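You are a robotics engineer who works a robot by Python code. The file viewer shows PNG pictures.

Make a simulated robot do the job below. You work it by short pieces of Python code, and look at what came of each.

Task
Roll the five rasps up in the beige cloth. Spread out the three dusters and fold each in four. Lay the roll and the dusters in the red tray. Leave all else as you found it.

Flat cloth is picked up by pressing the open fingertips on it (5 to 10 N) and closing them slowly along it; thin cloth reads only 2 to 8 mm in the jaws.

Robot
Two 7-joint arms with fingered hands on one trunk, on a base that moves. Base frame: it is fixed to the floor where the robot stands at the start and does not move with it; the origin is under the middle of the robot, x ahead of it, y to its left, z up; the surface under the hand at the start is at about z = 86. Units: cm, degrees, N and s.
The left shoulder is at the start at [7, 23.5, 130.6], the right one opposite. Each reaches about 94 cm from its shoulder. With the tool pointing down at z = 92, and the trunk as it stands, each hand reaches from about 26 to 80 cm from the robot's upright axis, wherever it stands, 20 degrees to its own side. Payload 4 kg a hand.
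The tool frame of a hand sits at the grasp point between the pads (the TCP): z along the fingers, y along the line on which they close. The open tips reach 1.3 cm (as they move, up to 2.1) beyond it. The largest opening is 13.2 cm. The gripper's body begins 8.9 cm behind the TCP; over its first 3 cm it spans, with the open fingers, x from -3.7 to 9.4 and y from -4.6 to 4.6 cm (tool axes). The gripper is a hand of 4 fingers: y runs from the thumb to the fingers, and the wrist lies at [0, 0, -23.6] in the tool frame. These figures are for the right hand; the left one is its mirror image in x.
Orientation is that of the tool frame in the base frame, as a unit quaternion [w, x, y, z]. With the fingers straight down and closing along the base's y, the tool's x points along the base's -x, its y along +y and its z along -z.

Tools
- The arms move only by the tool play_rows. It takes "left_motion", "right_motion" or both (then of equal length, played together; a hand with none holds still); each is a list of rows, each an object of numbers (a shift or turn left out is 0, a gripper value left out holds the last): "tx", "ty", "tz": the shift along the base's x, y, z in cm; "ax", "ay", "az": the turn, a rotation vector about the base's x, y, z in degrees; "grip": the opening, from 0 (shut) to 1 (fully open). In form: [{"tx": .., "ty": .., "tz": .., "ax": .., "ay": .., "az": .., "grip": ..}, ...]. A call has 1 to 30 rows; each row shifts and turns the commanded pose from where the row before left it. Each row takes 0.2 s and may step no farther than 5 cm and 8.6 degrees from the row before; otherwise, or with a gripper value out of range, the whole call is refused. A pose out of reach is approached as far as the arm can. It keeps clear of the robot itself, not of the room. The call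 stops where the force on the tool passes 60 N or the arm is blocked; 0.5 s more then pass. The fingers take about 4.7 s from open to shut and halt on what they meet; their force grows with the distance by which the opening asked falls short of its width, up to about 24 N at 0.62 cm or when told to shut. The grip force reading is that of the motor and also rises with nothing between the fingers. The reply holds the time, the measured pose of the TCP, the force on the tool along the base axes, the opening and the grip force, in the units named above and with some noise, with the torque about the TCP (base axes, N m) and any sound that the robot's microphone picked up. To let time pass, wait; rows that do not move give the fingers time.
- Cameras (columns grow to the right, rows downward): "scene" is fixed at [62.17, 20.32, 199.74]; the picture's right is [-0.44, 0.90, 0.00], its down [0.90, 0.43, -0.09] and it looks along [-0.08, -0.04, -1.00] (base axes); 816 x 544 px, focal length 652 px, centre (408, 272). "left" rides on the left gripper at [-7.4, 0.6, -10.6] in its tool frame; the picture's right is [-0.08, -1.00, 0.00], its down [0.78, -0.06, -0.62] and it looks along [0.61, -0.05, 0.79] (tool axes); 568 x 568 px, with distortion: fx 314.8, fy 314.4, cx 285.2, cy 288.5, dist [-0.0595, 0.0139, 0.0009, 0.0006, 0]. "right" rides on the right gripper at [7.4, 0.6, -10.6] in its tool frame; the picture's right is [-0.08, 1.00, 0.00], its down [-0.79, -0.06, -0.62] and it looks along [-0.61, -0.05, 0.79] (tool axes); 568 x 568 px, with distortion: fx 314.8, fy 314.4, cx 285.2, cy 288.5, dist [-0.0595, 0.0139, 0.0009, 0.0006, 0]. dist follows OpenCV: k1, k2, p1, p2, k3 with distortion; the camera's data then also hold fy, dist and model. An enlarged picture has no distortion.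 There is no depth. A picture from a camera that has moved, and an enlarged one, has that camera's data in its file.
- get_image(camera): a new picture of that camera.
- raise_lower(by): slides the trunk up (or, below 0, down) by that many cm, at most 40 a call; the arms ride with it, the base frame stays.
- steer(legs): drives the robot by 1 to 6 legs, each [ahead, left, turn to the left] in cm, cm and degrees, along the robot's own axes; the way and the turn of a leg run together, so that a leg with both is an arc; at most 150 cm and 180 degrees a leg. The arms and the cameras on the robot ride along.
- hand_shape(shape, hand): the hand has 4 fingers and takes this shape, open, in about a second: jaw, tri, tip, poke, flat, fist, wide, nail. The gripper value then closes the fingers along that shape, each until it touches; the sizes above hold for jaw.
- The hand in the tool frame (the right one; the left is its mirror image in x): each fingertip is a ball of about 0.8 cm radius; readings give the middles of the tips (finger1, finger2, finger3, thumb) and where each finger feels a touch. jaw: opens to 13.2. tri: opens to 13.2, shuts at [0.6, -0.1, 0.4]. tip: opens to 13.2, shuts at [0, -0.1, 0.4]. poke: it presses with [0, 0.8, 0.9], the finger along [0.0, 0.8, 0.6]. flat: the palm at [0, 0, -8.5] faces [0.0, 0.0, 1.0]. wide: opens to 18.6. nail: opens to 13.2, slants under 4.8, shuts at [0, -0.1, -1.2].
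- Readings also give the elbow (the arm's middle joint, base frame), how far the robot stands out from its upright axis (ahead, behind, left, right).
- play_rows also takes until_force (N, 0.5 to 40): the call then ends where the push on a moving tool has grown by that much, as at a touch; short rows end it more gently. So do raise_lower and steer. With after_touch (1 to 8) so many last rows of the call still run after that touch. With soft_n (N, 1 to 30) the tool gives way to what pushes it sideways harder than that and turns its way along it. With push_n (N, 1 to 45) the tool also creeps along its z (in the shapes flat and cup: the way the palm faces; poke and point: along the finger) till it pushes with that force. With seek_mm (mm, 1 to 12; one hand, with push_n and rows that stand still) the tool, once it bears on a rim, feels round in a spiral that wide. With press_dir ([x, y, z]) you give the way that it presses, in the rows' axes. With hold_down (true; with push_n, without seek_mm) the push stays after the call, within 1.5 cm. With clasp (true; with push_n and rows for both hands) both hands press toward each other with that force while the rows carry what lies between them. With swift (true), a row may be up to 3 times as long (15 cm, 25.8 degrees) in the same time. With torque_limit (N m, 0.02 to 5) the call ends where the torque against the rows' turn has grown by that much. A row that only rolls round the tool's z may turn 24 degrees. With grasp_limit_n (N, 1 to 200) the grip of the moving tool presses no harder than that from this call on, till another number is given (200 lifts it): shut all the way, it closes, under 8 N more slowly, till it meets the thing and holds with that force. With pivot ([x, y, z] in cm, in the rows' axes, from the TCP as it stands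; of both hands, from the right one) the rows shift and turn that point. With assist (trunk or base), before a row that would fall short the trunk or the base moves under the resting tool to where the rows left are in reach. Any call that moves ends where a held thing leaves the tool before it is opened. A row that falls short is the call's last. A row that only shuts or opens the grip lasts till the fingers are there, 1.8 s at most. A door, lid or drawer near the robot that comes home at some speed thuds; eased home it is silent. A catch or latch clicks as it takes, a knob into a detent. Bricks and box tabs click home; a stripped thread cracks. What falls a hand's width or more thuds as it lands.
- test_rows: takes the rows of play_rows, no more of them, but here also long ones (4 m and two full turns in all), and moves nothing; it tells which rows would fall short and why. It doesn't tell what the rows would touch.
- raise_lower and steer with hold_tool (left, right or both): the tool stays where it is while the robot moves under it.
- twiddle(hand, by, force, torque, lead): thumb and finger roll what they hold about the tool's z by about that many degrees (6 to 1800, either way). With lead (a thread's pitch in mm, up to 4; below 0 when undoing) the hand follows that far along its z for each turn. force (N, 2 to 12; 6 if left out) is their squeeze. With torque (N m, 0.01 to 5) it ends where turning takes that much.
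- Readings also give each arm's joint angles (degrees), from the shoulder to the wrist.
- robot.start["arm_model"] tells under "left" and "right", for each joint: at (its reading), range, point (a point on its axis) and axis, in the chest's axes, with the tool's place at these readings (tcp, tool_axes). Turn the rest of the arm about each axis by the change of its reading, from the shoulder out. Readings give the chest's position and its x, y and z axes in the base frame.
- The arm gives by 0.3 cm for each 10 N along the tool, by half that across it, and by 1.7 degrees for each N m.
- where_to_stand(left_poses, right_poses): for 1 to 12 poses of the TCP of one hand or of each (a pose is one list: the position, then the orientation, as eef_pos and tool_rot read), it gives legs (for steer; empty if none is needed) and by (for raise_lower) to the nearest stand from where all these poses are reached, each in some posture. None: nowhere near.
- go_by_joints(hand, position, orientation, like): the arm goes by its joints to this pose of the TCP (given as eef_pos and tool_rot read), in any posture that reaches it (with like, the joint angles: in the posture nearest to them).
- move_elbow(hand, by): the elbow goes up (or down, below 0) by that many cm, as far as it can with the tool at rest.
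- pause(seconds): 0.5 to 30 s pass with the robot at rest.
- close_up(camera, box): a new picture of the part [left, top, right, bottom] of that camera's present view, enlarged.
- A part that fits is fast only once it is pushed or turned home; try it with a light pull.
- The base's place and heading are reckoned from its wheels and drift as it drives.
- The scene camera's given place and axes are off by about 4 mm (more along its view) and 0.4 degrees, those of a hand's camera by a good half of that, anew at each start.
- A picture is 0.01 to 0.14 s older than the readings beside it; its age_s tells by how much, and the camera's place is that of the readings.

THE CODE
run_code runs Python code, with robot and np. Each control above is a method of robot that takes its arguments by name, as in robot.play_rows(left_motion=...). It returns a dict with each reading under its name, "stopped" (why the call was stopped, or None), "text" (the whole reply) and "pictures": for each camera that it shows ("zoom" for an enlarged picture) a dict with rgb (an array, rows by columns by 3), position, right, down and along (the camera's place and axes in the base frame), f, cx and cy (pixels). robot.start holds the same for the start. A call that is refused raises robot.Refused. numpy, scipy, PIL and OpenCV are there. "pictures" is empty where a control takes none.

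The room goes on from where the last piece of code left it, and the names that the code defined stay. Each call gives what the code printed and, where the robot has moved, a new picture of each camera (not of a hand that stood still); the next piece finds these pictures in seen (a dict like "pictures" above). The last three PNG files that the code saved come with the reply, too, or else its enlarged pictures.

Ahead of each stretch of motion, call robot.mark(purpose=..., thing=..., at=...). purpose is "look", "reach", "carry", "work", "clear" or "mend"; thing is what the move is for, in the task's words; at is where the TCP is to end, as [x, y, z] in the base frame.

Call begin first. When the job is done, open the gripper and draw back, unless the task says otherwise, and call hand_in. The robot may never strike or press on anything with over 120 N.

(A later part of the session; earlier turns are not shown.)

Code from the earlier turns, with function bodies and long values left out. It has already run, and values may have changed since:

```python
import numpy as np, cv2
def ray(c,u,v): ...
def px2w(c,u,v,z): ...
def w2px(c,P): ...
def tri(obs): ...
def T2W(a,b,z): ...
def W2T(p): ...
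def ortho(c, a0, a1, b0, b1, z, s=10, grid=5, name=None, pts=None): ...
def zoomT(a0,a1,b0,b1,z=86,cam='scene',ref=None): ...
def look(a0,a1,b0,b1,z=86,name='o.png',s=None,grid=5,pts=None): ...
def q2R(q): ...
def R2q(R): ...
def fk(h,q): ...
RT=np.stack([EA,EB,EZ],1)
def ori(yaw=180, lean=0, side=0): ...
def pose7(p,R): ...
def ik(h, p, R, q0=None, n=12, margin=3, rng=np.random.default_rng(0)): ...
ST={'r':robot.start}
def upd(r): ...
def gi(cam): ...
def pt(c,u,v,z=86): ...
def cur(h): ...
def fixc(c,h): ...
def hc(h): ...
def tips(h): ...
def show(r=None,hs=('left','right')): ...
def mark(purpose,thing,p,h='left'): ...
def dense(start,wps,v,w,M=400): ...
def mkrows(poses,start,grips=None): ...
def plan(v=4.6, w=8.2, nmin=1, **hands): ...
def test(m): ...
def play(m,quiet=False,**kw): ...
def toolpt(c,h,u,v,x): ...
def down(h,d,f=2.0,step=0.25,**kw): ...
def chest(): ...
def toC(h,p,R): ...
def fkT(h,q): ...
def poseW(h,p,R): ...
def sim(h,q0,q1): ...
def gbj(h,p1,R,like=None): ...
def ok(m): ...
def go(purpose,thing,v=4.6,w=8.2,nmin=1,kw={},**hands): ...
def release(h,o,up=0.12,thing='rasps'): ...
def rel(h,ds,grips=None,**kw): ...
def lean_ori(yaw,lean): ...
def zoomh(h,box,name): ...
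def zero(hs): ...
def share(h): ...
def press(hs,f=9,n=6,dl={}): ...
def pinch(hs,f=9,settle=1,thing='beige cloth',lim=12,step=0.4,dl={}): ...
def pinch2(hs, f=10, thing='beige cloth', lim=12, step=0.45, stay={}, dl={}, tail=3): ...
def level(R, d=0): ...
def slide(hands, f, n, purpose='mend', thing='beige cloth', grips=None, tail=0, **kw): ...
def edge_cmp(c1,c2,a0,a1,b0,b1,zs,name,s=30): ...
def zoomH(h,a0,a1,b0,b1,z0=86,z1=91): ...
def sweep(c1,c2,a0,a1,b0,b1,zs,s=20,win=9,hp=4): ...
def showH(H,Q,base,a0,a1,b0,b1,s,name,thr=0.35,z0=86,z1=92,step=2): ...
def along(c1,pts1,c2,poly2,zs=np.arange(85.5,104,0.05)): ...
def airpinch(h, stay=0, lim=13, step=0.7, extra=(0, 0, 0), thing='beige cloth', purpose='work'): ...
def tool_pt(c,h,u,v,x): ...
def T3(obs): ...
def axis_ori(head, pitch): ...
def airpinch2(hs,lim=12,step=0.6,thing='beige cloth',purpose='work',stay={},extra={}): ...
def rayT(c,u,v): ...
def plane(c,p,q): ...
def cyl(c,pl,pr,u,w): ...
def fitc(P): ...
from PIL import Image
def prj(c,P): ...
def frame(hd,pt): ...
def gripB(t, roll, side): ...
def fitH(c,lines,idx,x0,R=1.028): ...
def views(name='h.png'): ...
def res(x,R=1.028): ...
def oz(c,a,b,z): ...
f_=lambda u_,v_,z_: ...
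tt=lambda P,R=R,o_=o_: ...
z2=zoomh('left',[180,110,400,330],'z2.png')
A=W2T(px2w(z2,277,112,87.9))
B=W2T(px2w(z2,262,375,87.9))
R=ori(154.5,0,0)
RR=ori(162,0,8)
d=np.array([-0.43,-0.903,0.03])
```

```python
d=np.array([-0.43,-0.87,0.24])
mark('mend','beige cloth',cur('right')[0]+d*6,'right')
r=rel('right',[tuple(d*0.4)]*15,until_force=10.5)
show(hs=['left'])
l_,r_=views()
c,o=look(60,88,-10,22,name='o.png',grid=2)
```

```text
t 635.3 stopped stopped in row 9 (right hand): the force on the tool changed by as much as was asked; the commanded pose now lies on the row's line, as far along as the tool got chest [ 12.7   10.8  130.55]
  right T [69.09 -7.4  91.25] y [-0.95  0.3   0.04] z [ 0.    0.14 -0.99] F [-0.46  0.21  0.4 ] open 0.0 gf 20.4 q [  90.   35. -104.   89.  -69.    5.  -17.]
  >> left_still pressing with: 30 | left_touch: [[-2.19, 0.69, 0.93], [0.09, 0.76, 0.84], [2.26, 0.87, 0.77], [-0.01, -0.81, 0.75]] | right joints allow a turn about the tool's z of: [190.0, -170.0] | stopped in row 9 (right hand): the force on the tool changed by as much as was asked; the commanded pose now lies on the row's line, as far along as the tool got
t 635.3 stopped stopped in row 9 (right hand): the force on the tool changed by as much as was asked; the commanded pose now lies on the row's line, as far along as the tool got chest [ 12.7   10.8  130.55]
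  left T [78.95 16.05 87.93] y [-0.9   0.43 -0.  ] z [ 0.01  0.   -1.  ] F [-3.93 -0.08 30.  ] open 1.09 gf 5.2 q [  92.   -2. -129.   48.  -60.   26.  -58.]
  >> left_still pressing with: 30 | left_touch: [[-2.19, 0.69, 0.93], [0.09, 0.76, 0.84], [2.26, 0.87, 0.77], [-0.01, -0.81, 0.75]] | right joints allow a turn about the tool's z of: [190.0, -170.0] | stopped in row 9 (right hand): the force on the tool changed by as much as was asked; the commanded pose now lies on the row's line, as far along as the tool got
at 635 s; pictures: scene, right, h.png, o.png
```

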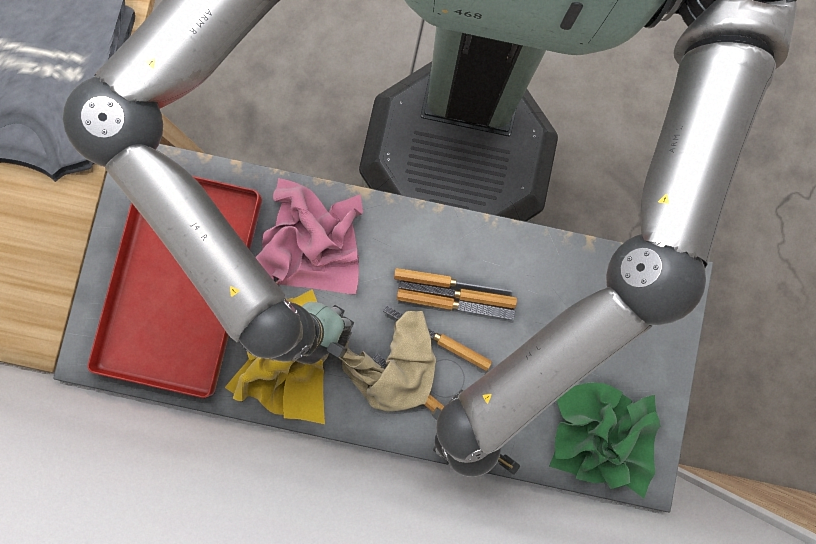

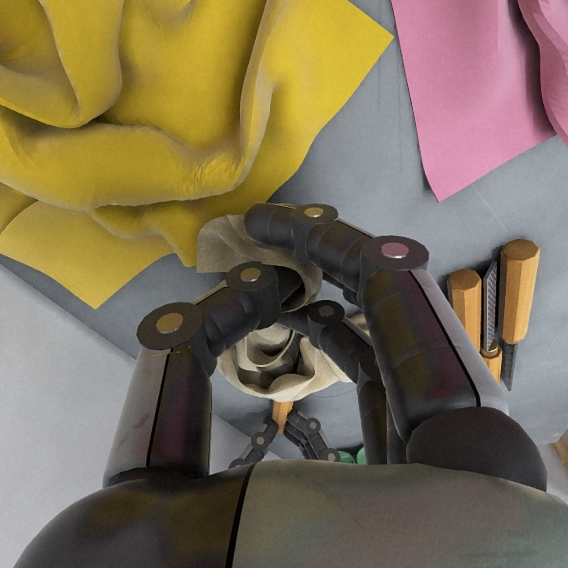

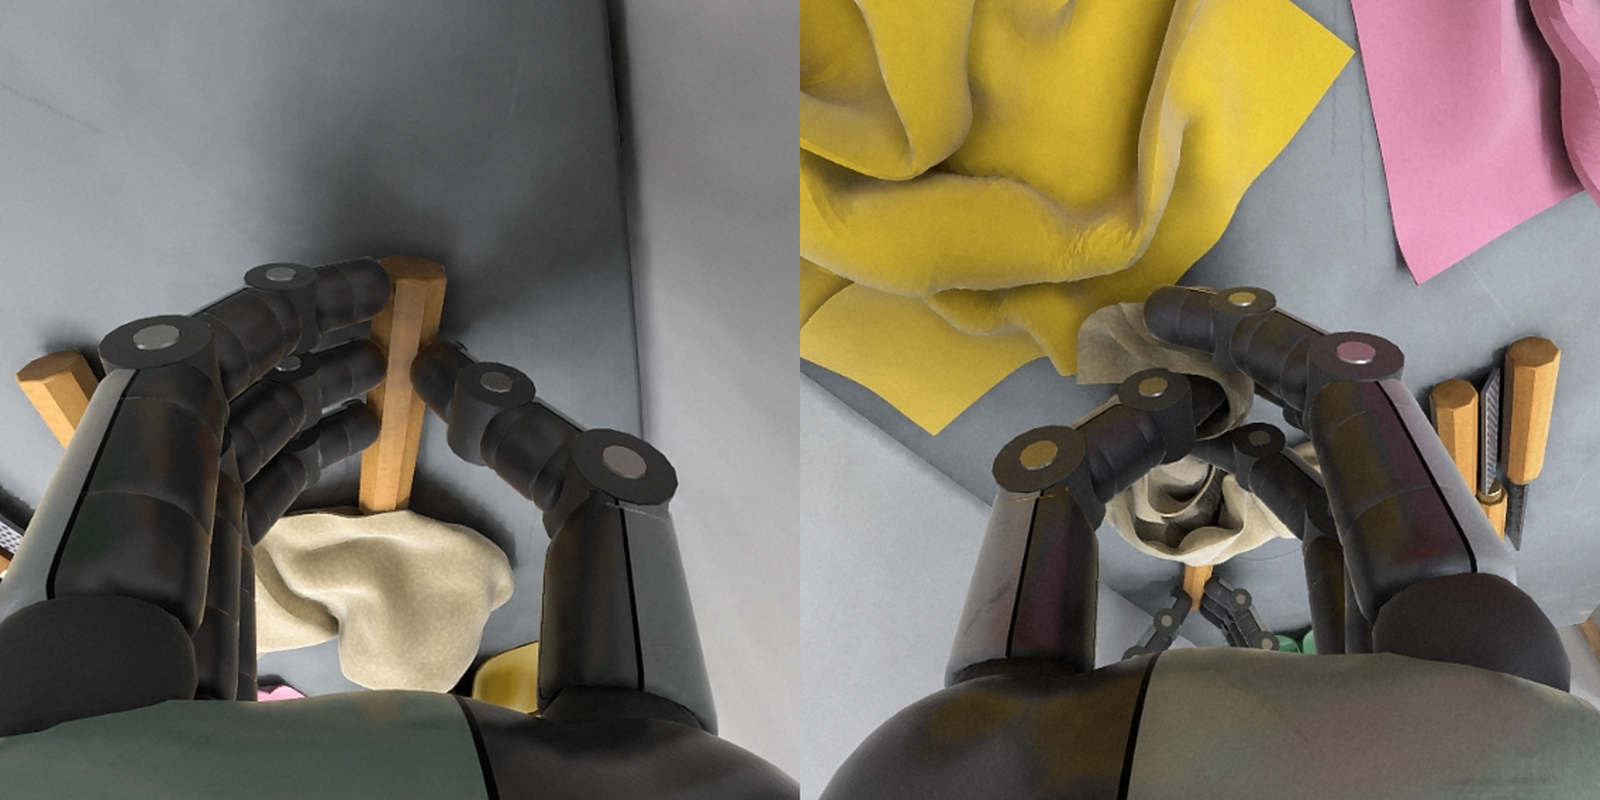

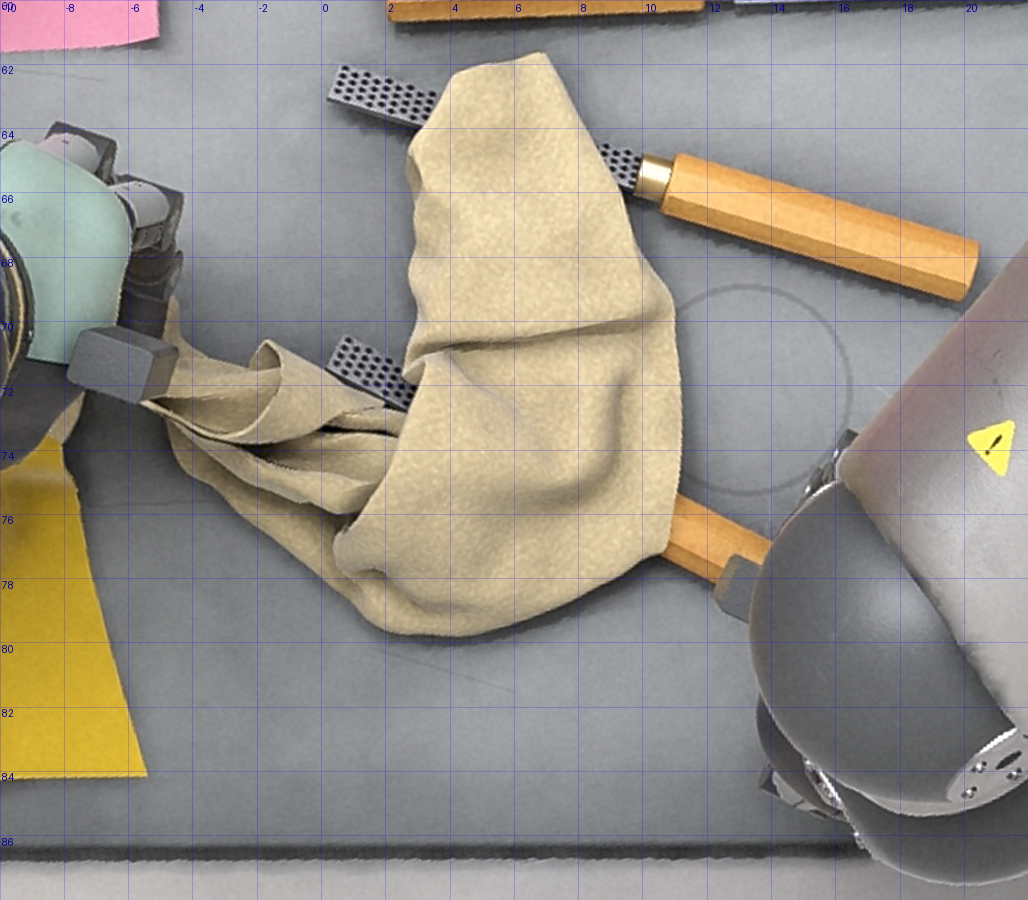

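```python
d=np.array([-0.43,-0.87,0.24])
mark('mend','beige cloth',cur('right')[0]+d*6,'right')
r=rel('right',[tuple(d*0.4)]*15,until_force=16)
show(hs=['left'])
l_,r_=views()
c,o=look(60,88,-14,18,name='o.png',grid=2)
```

```text
t 638.7 stopped None chest [ 12.69  10.73 130.56]
  right T [ 66.47 -12.68  92.69] y [-0.95  0.3   0.04] z [ 0.    0.14 -0.99] F [-0.36 -0.22  0.4 ] open 0.0 gf 20.1 q [  91.   45. -103.   97.  -71.    4.  -19.]
  >> left_still pressing with: 30 | left_touch: [[-2.26, 0.72, 0.92], [-0.02, 0.8, 0.81], [2.32, 0.8, 0.72], [0.07, -0.85, 0.68]] | right joints allow a turn about the tool's z of: [190.0, -160.0]
t 638.7 stopped None chest [ 12.69  10.73 130.56]
  left T [78.95 16.05 87.93] y [-0.9   0.43 -0.  ] z [ 0.01  0.   -1.  ] F [-3.62  0.36 29.5 ] open 1.09 gf 5.2 q [  92.   -2. -129.   48.  -60.   26.  -58.]
  >> left_still pressing with: 30 | left_touch: [[-2.26, 0.72, 0.92], [-0.02, 0.8, 0.81], [2.32, 0.8, 0.72], [0.07, -0.85, 0.68]] | right joints allow a turn about the tool's z of: [190.0, -160.0]
at 639 s; pictures: scene, right, h.png, o.png
```

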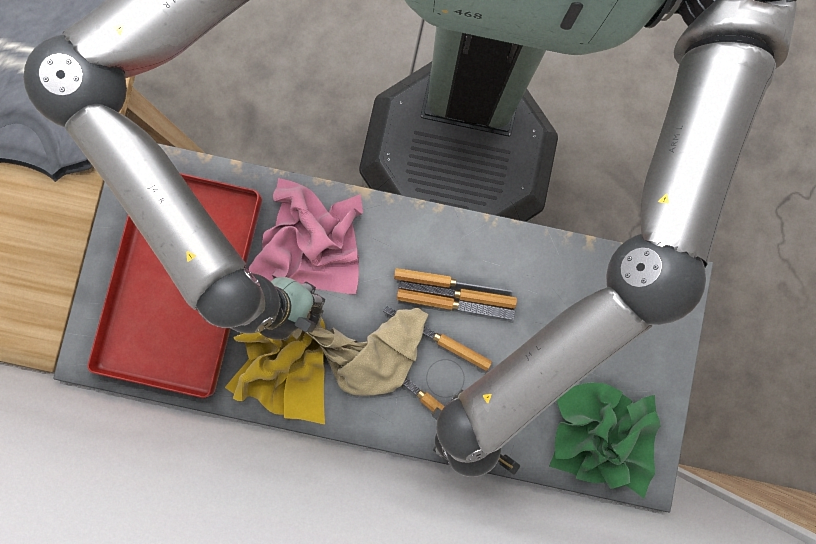

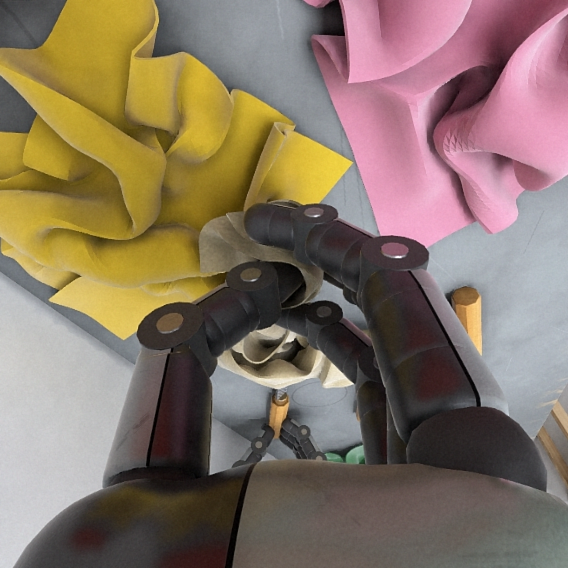

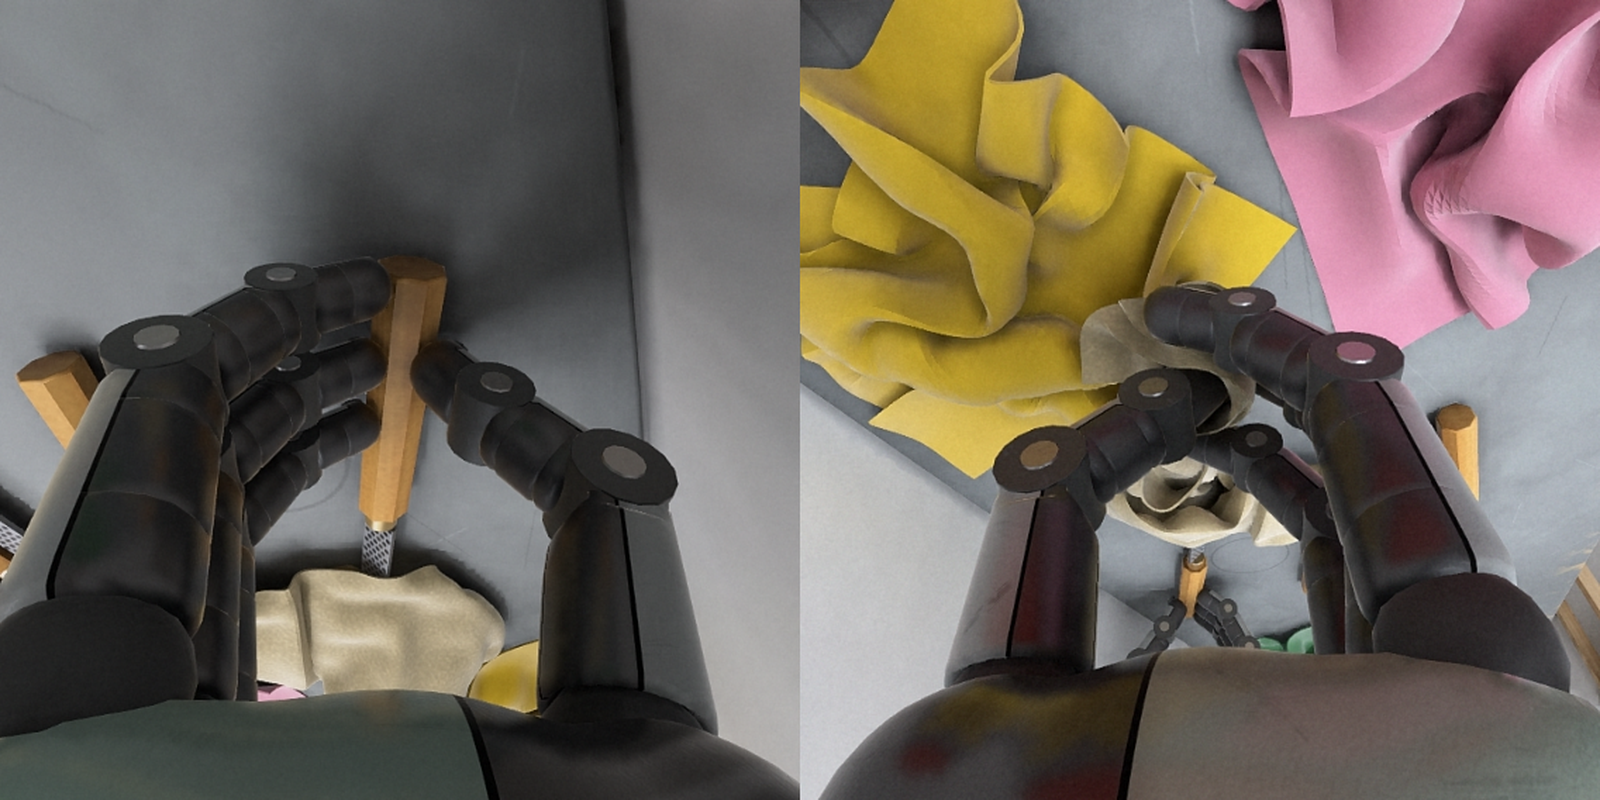

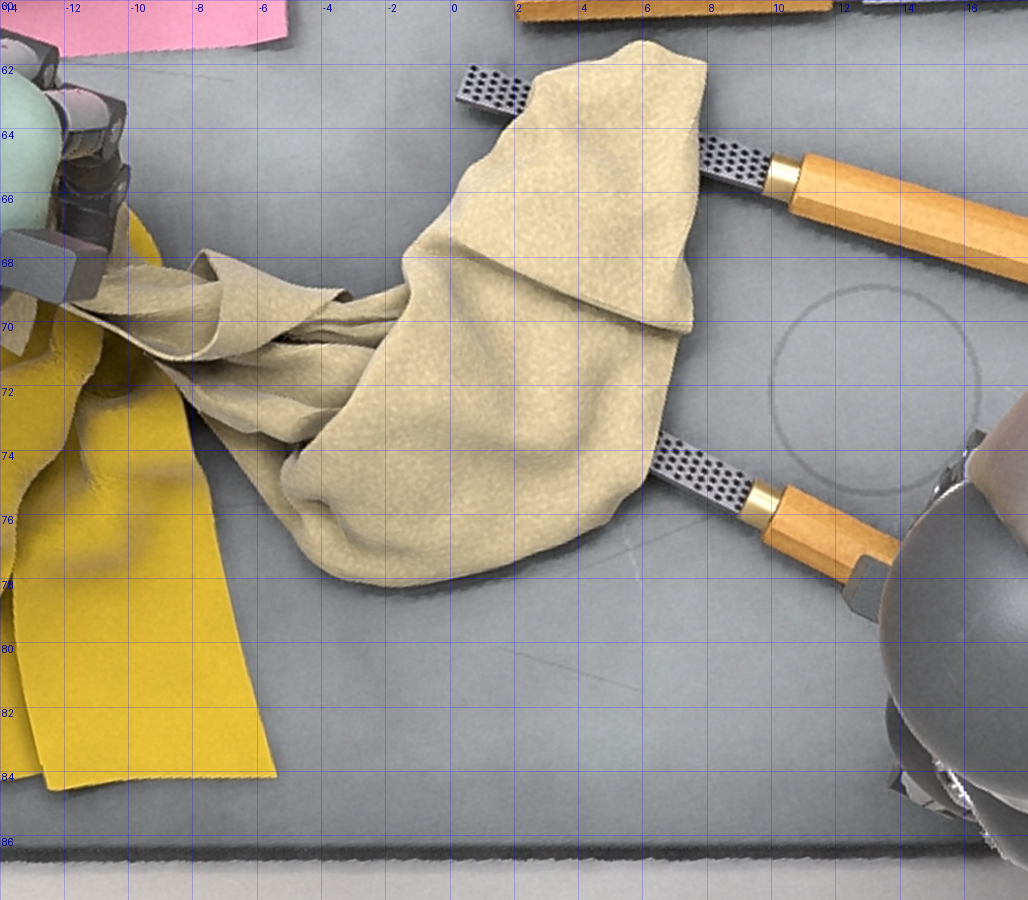

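```python
RR=ori(170,0,8)
r=go('mend','beige cloth',v=1.6,kw=dict(until_force=8),right=[((64.5,-16.5,96.0),ori(165,0,8),None),((63.5,-18.0,101.0),RR,None)])
show(hs=['left'])
l_,r_=views()
c,o=look(56,88,-18,18,name='o.png',grid=2)
```

```text
t 643.7 stopped None chest [ 12.67  10.71 130.58]
  right T [ 63.57 -18.   100.97] y [-0.98  0.18  0.03] z [-0.    0.14 -0.99] F [-0.24 -0.97  0.6 ] open 0.0 gf 19.8 q [ 111.   53. -115.  107.  -72.   14.  -26.]
  >> left_still pressing with: 30 | left_touch: [[-2.26, 0.64, 0.81], [-0.01, 0.9, 0.72], [2.32, 0.83, 0.79], [0.01, -0.83, 0.77]] | right joints allow a turn about the tool's z of: [200.0, -150.0]
t 643.7 stopped None chest [ 12.67  10.71 130.58]
  left T [78.95 16.06 87.93] y [-0.9   0.43 -0.  ] z [ 0.01  0.   -1.  ] F [-3.96  0.24 30.1 ] open 1.09 gf 5.1 q [  92.   -2. -129.   48.  -60.   26.  -59.]
  >> left_still pressing with: 30 | left_touch: [[-2.26, 0.64, 0.81], [-0.01, 0.9, 0.72], [2.32, 0.83, 0.79], [0.01, -0.83, 0.77]] | right joints allow a turn about the tool's z of: [200.0, -150.0]
at 644 s; pictures: scene, right, h.png, o.png
```

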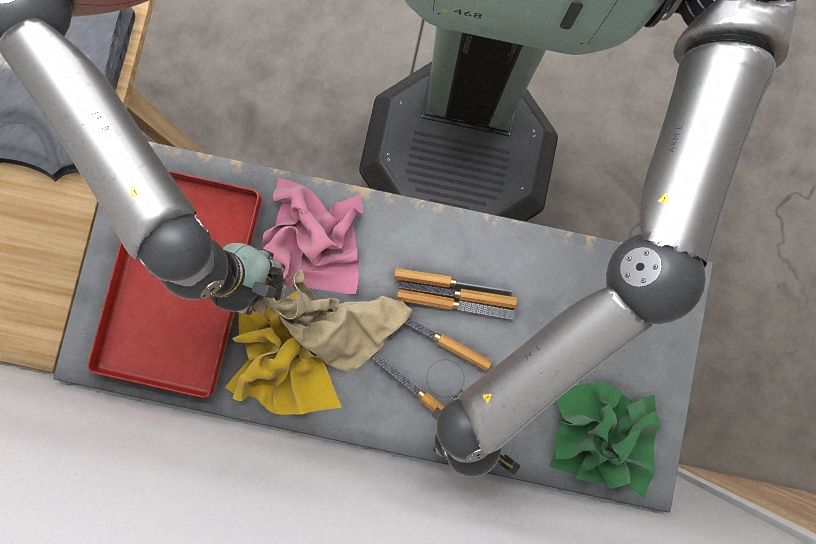

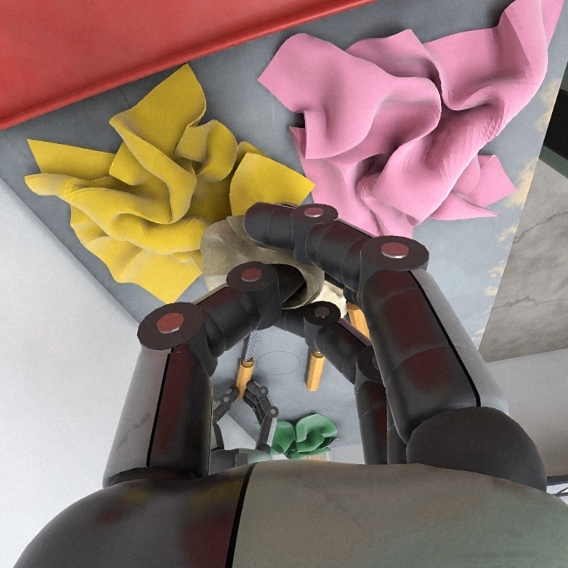

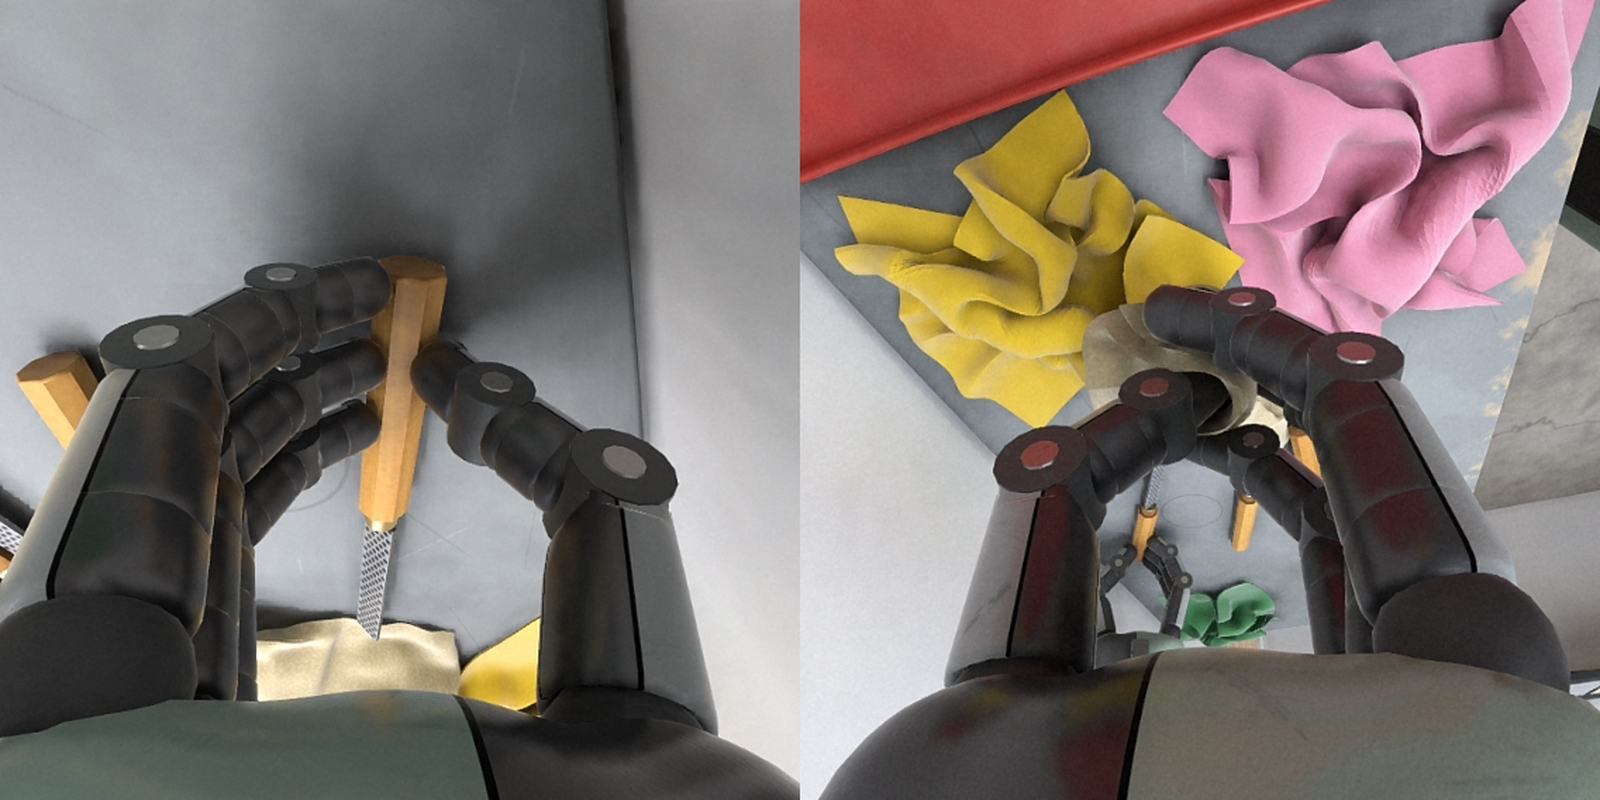

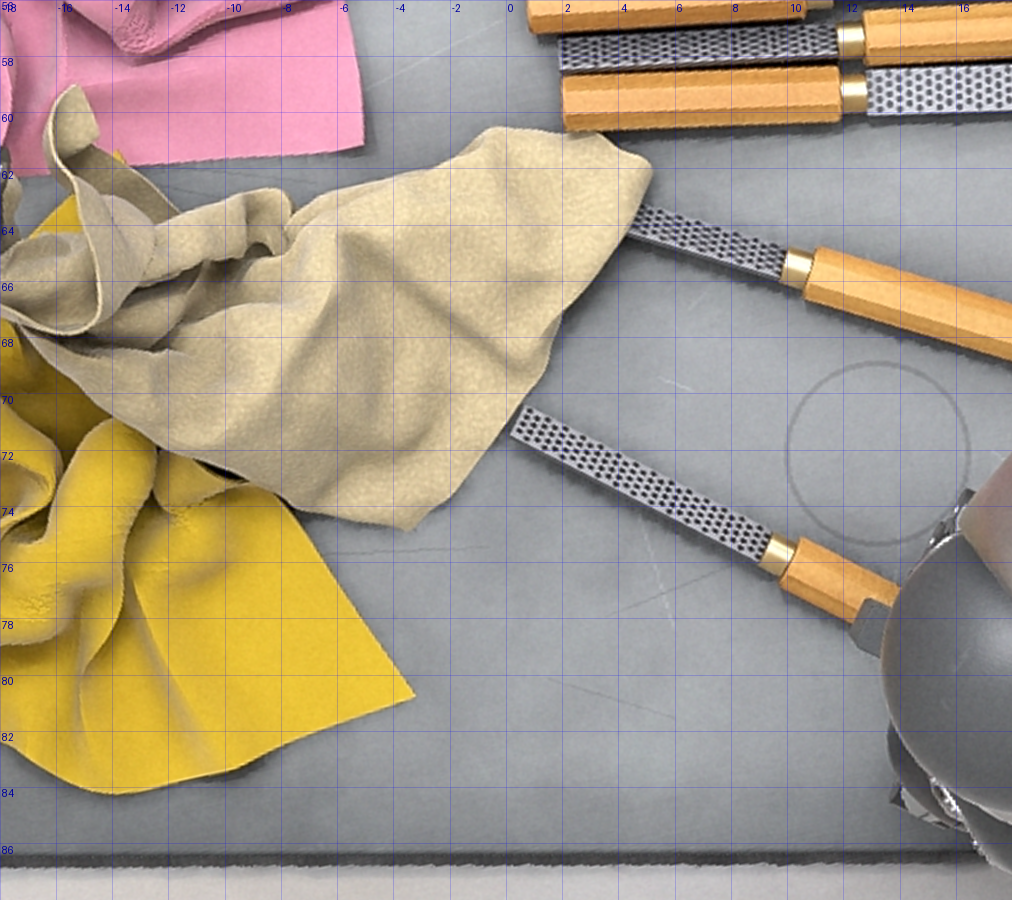

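```python
mark('mend','rasp',[77.3,12.9,87.35],'left')
r=rel('left',[(0,0,0.8),(0,0,0.7)],grips=[None,3.0])
R=ori(154.5,0,0)
r=go('mend','rasp',v=2.0,nmin=6,left=[((78.0,14.4,88.6),R,3.0),((77.3,12.9,87.4),R,3.0)],right=[((63.0,-15.0,110.0),ori(175,0,8),None)])
print(tips('left'))
l_,r_=views()
```

```text
t 644.9 stopped None chest [ 13.15  10.75 130.54]
  left T [78.92 16.16 88.06] y [-0.9   0.43  0.  ] z [ 0.    0.01 -1.  ] F [ 0.19 -0.05  1.5 ] open 1.38 gf 0.1 q [  93.   -1. -129.   50.  -60.   25.  -58.]
  >> left_touch: [-, -, -, [-0.01, -0.87, 0.88]] | left joints allow a turn about the tool's z of: [130.0, -260.0]
t 647.7 stopped None chest [ 13.13  10.76 130.61]
  left T [77.18 13.03 87.36] y [-0.9   0.43 -0.  ] z [ 0. -0. -1.] F [-0.27  0.17 -0.1 ] open 3.08 gf 0.0 q [  92.   -3. -126.   53.  -60.   23.  -54.]
  right T [ 62.88 -14.9  110.1 ] y [-1.    0.09  0.02] z [-0.    0.14 -0.99] F [ 0.42 -0.41  0.1 ] open 0.0 gf 20.2 q [ 125.   49. -118.  111.  -75.   25.  -24.]
  >> left joints allow a turn about the tool's z of: [130.0, -250.0] | right joints allow a turn about the tool's z of: [190.0, -150.0]
[[76.09 16.12 86.86]
 [75.19 13.97 86.82]
 [74.24 11.9  86.89]
 [79.48 12.05 87.07]]
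at 648 s; pictures: scene, right, left, h.png
```

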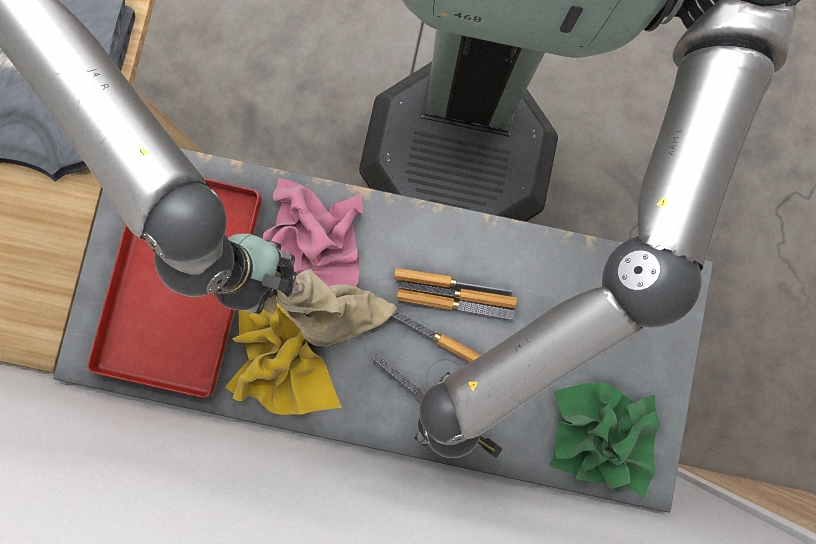

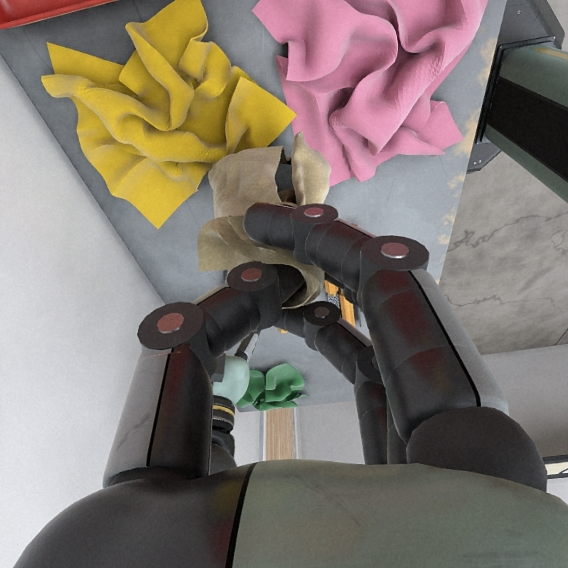

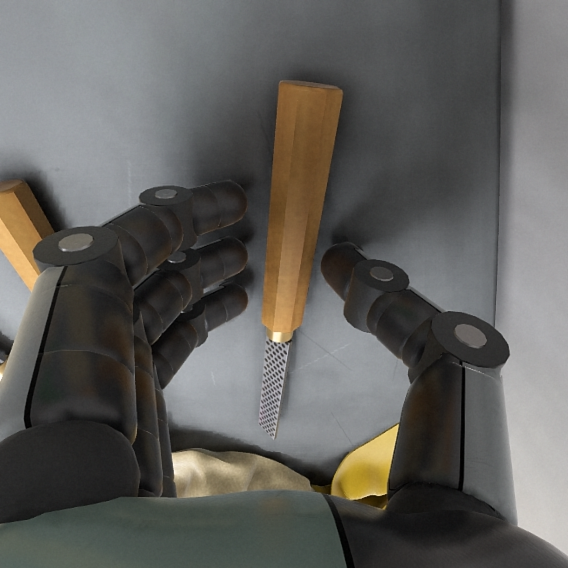

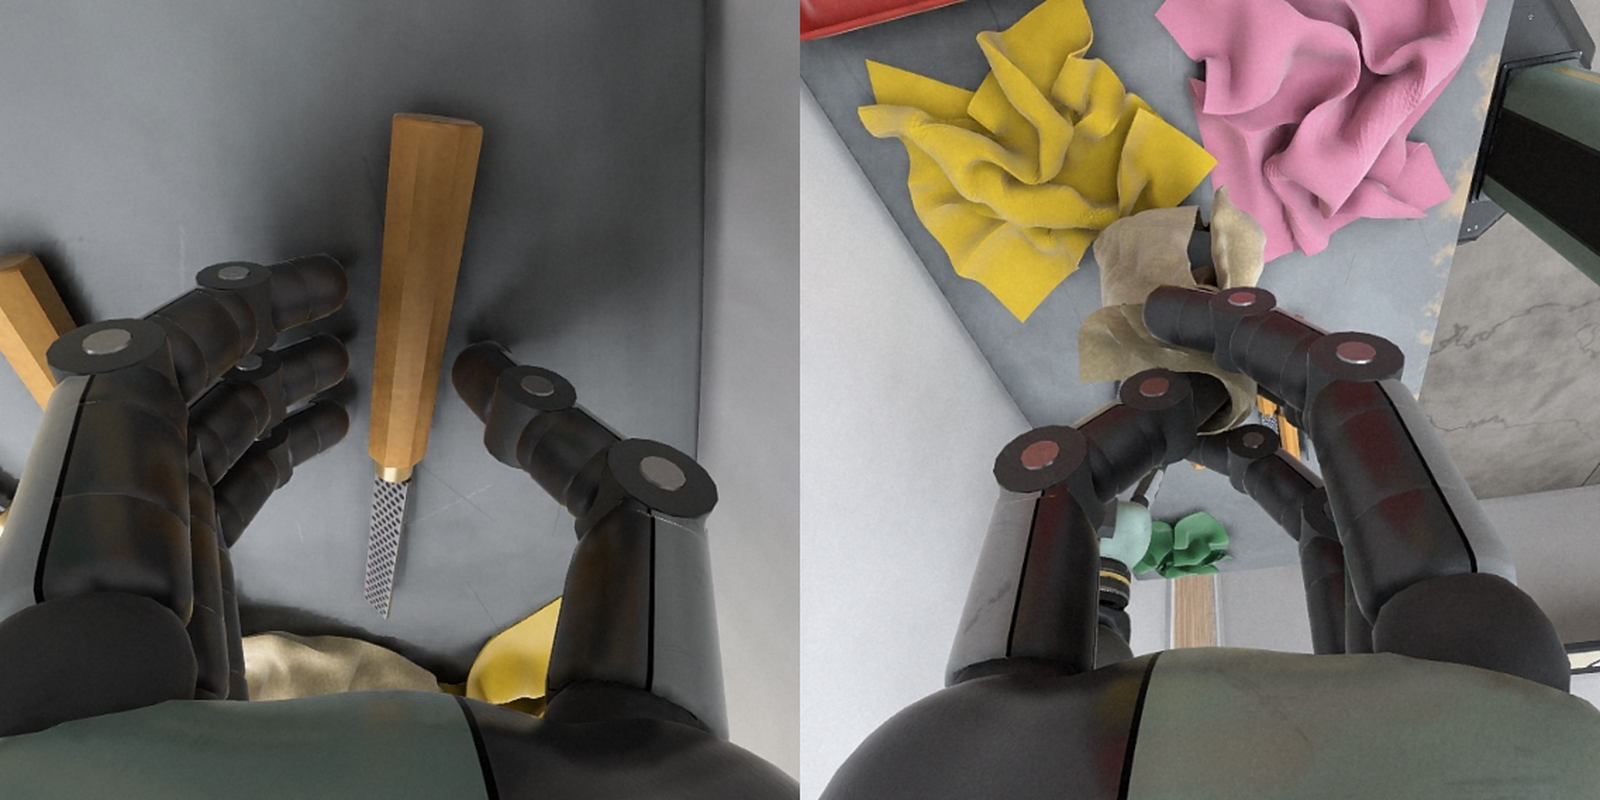

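```python
def grab(h,lim=18,thing='rasp',purpose='mend',d=(0,0,0)):
    mark(purpose,thing,cur(h)[0],h)
    o=ST['r'][h+'_opening'];w=RT@np.array(d,float)
    r=upd(robot.play_rows(**{h+'_motion':[dict(tx=float(w[0]),ty=float(w[1]),tz=float(w[2]),grip=2.1/13.2),{'grip':0},{'grip':0}]},grasp_limit_n=lim));show(r,[h]);print(tips(h));return r
r=grab('left',18,d=(0.1,-0.05,-0.05))
r=rel('left',[(0,0,0.6),(0,0,1.0),(0,0,1.2)])
l_=hc('left');Image.fromarray(l_['rgb']).save('h.png')
```

```text
t 649.5 stopped None chest [ 13.16  10.75 130.61]
  left T [77.28 12.97 87.22] y [-0.9   0.43 -0.  ] z [ 0. -0. -1.] F [-0.7   0.07 -0.2 ] open 1.56 gf 18.5 q [  92.   -3. -127.   52.  -60.   23.  -55.]
  >> left_mean force: [-0.43, 0.09, -0.33] | left_touch: [[-2.28, 1.02, 0.56], [-0.05, 0.89, 0.43], [2.29, 0.93, 0.51], [-0.03, -1.07, 0.26]] | right_mean force: [0.32, -0.34, 0.16] | left joints allow a turn about the tool's z of: [130.0, -250.0]
[[76.87 15.7  86.71]
 [75.91 13.59 86.69]
 [74.91 11.5  86.75]
 [78.66 12.24 86.9 ]]
t 650.7 stopped None chest [ 13.14  10.74 130.61]
  left T [77.26 12.93 90.02] y [-0.9   0.43 -0.  ] z [ 0. -0. -1.] F [-0.12  0.34 -0.6 ] open 1.56 gf 18.3 q [  95.   -2. -125.   55.  -62.   23.  -54.]
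  >> left_touch: [[-2.28, 0.96, 0.53], [0.0, 0.95, 0.53], [2.27, 0.92, 0.49], [0.03, -1.02, 0.29]] | left joints allow a turn about the tool's z of: [130.0, -240.0]
at 651 s; pictures: scene, left, h.png
```

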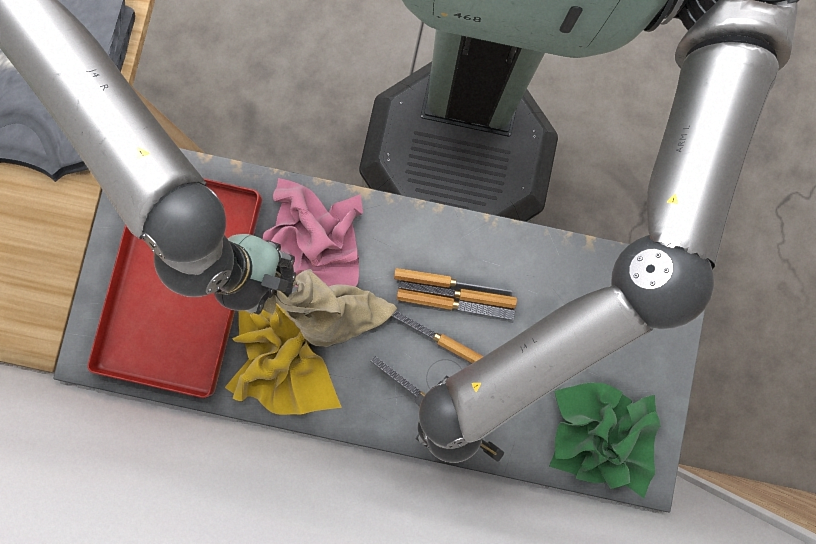

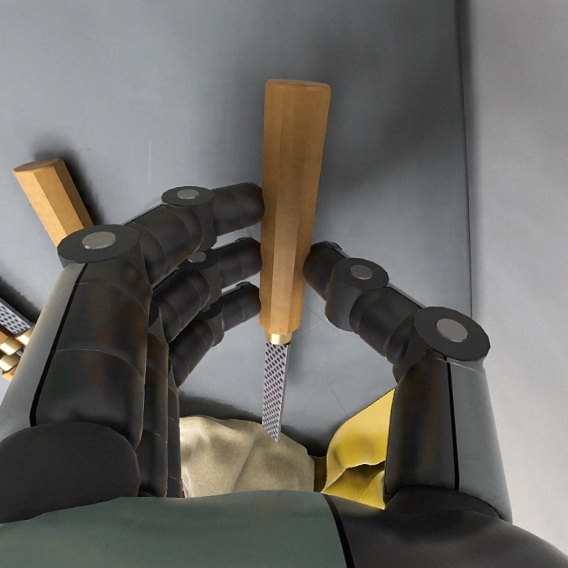

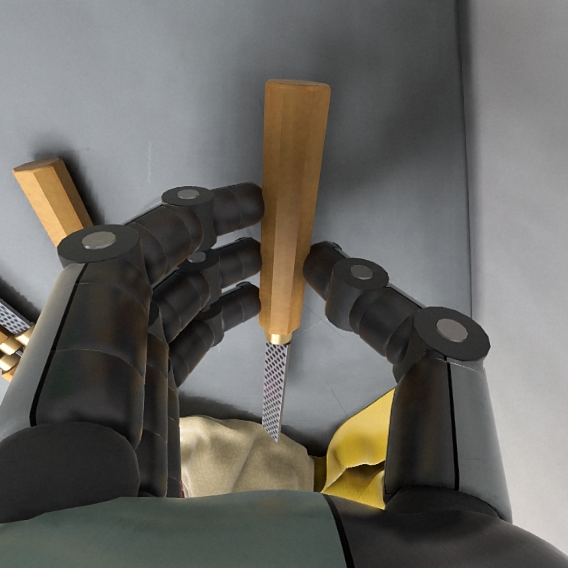

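```python
def setdown(h,zt=87.35,o=2.9,thing='rasp',f=2.5):
    z=cur(h)[0][2]
    r=down(h,z-zt+0.1,f=f,step=0.3)
    r=release(h,o,up=0.05,thing=thing);return r
R=ori(180,0,0)
r=go('mend','rasp',v=4.2,left=[((75.0,17.0,92.5),ori(160,0,0),None),((66.0,35.0,92.5),ori(176,0,0),None),((64.2,41.4,90.5),R,None),((64.2,41.4,88.1),R,None)])
print(tips('left'))
r=setdown('left',87.3)
l_=hc('left');Image.fromarray(l_['rgb']).save('h.png')
c,o=look(50,76,-4,26,z=87,name='o.png',grid=2)
```

```text
t 654.2 stopped None chest [ 13.09  10.92 130.61]
  left T [64.23 41.4  88.17] y [-1.    0.01  0.  ] z [-0.  0. -1.] F [-0.61  0.04 -0.6 ] open 1.56 gf 18.1 q [  98.   49. -123.  100.  -63.    1.  -42.]
  >> left_touch: [[-2.3, 0.91, 0.5], [0.01, 0.81, 0.51], [2.29, 0.93, 0.49], [0.06, -0.98, 0.32]] | left joints allow a turn about the tool's z of: [130.0, -220.0]
[[62.7  43.71 87.68]
 [62.72 41.39 87.65]
 [62.7  39.07 87.7 ]
 [65.79 41.33 87.84]]
t 655.8 stopped stopped in row 4 (left hand): the force on the tool changed by as much as was asked; the commanded pose now lies on the row's line, as far along as the tool got chest [ 13.09  10.93 130.73]
  left T [64.22 41.33 87.33] y [-1.    0.01  0.  ] z [-0.  0. -1.] F [-0.66  0.67  0.1 ] open 1.56 gf 17.8 q [  98.   48. -125.   99.  -61.    1.  -42.]
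  >> left_touch: [[-2.32, 0.95, 0.39], [0.06, 0.87, 0.47], [2.34, 0.87, 0.47], [0.03, -0.96, 0.31]] | left joints allow a turn about the tool's z of: [130.0, -220.0] | stopped in row 4 (left hand): the force on the tool changed by as much as was asked; the commanded pose now lies on the row's line, as far along as the tool got
t 657.3 stopped None chest [ 13.08  10.92 130.73]
  left T [64.22 41.32 87.32] y [-1.    0.01  0.  ] z [-0.  0. -1.] F [-0.56  0.24 -0.1 ] open 2.96 gf 0.1 q [  98.   48. -125.   99.  -61.    1.  -42.]
  >> left joints allow a turn about the tool's z of: [130.0, -220.0]
at 657 s; pictures: scene, left, h.png, o.png
```

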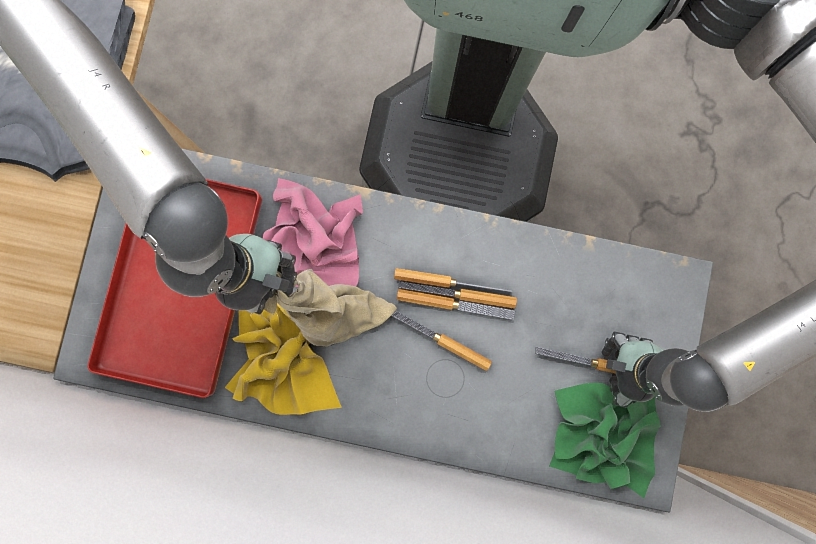

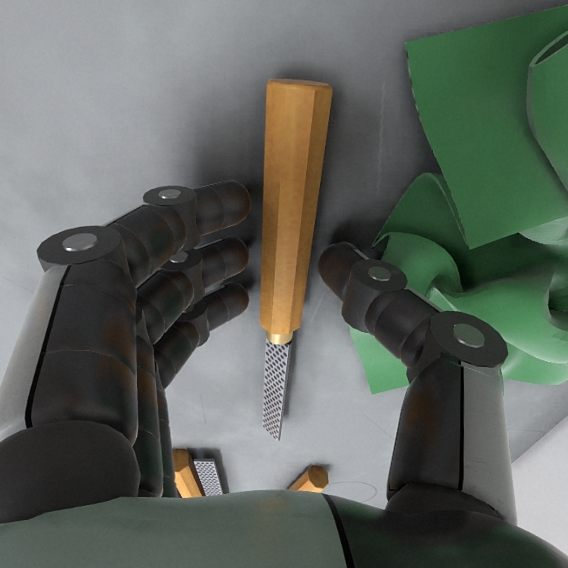

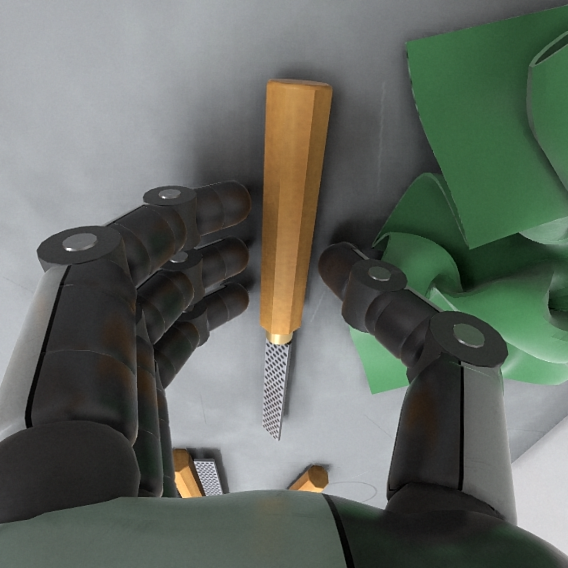

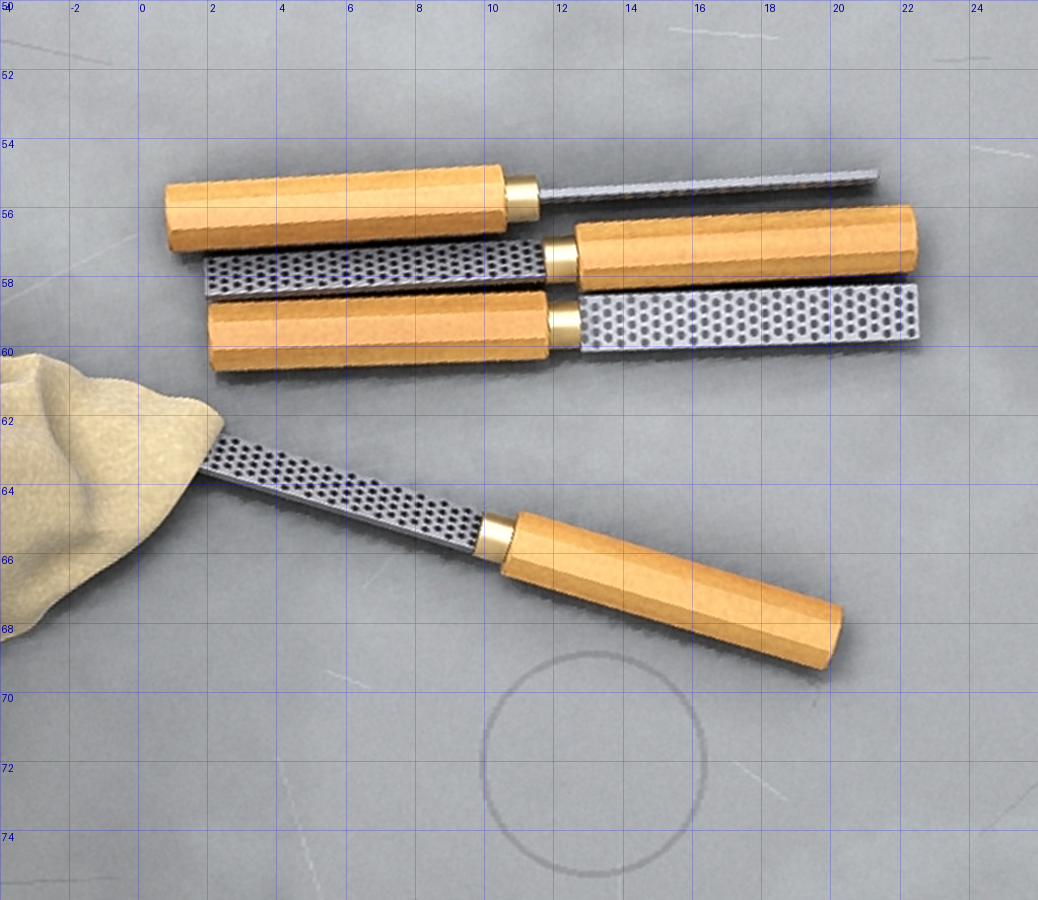

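```python
RA=ori(163.9,0,0);R=ori(180,0,0)
r=go('mend','rasp',v=4.4,left=[((64.2,41.0,90.8),R,2.9),((66.0,20.0,92.0),ori(167,0,0),3.2),((66.55,13.7,90.3),RA,3.2),((66.55,13.7,87.35),RA,3.2)])
print(tips('left'))
l_=hc('left');Image.fromarray(l_['rgb']).save('h.png')
```

```text
t 660.4 stopped None chest [ 13.12  10.8  130.9 ]
  left T [66.52 13.78 87.41] y [-0.96  0.27 -0.  ] z [ 0.   -0.01 -1.  ] F [-0.39  0.09  0.3 ] open 3.2 gf 0.1 q [  93.   11. -117.   86.  -64.    4.  -31.]
  >> left joints allow a turn about the tool's z of: [160.0, -210.0]
[[64.83 16.65 86.92]
 [64.29 14.36 86.81]
 [63.58 12.21 87.  ]
 [68.91 13.09 87.18]]
at 661 s; pictures: scene, left, h.png
```

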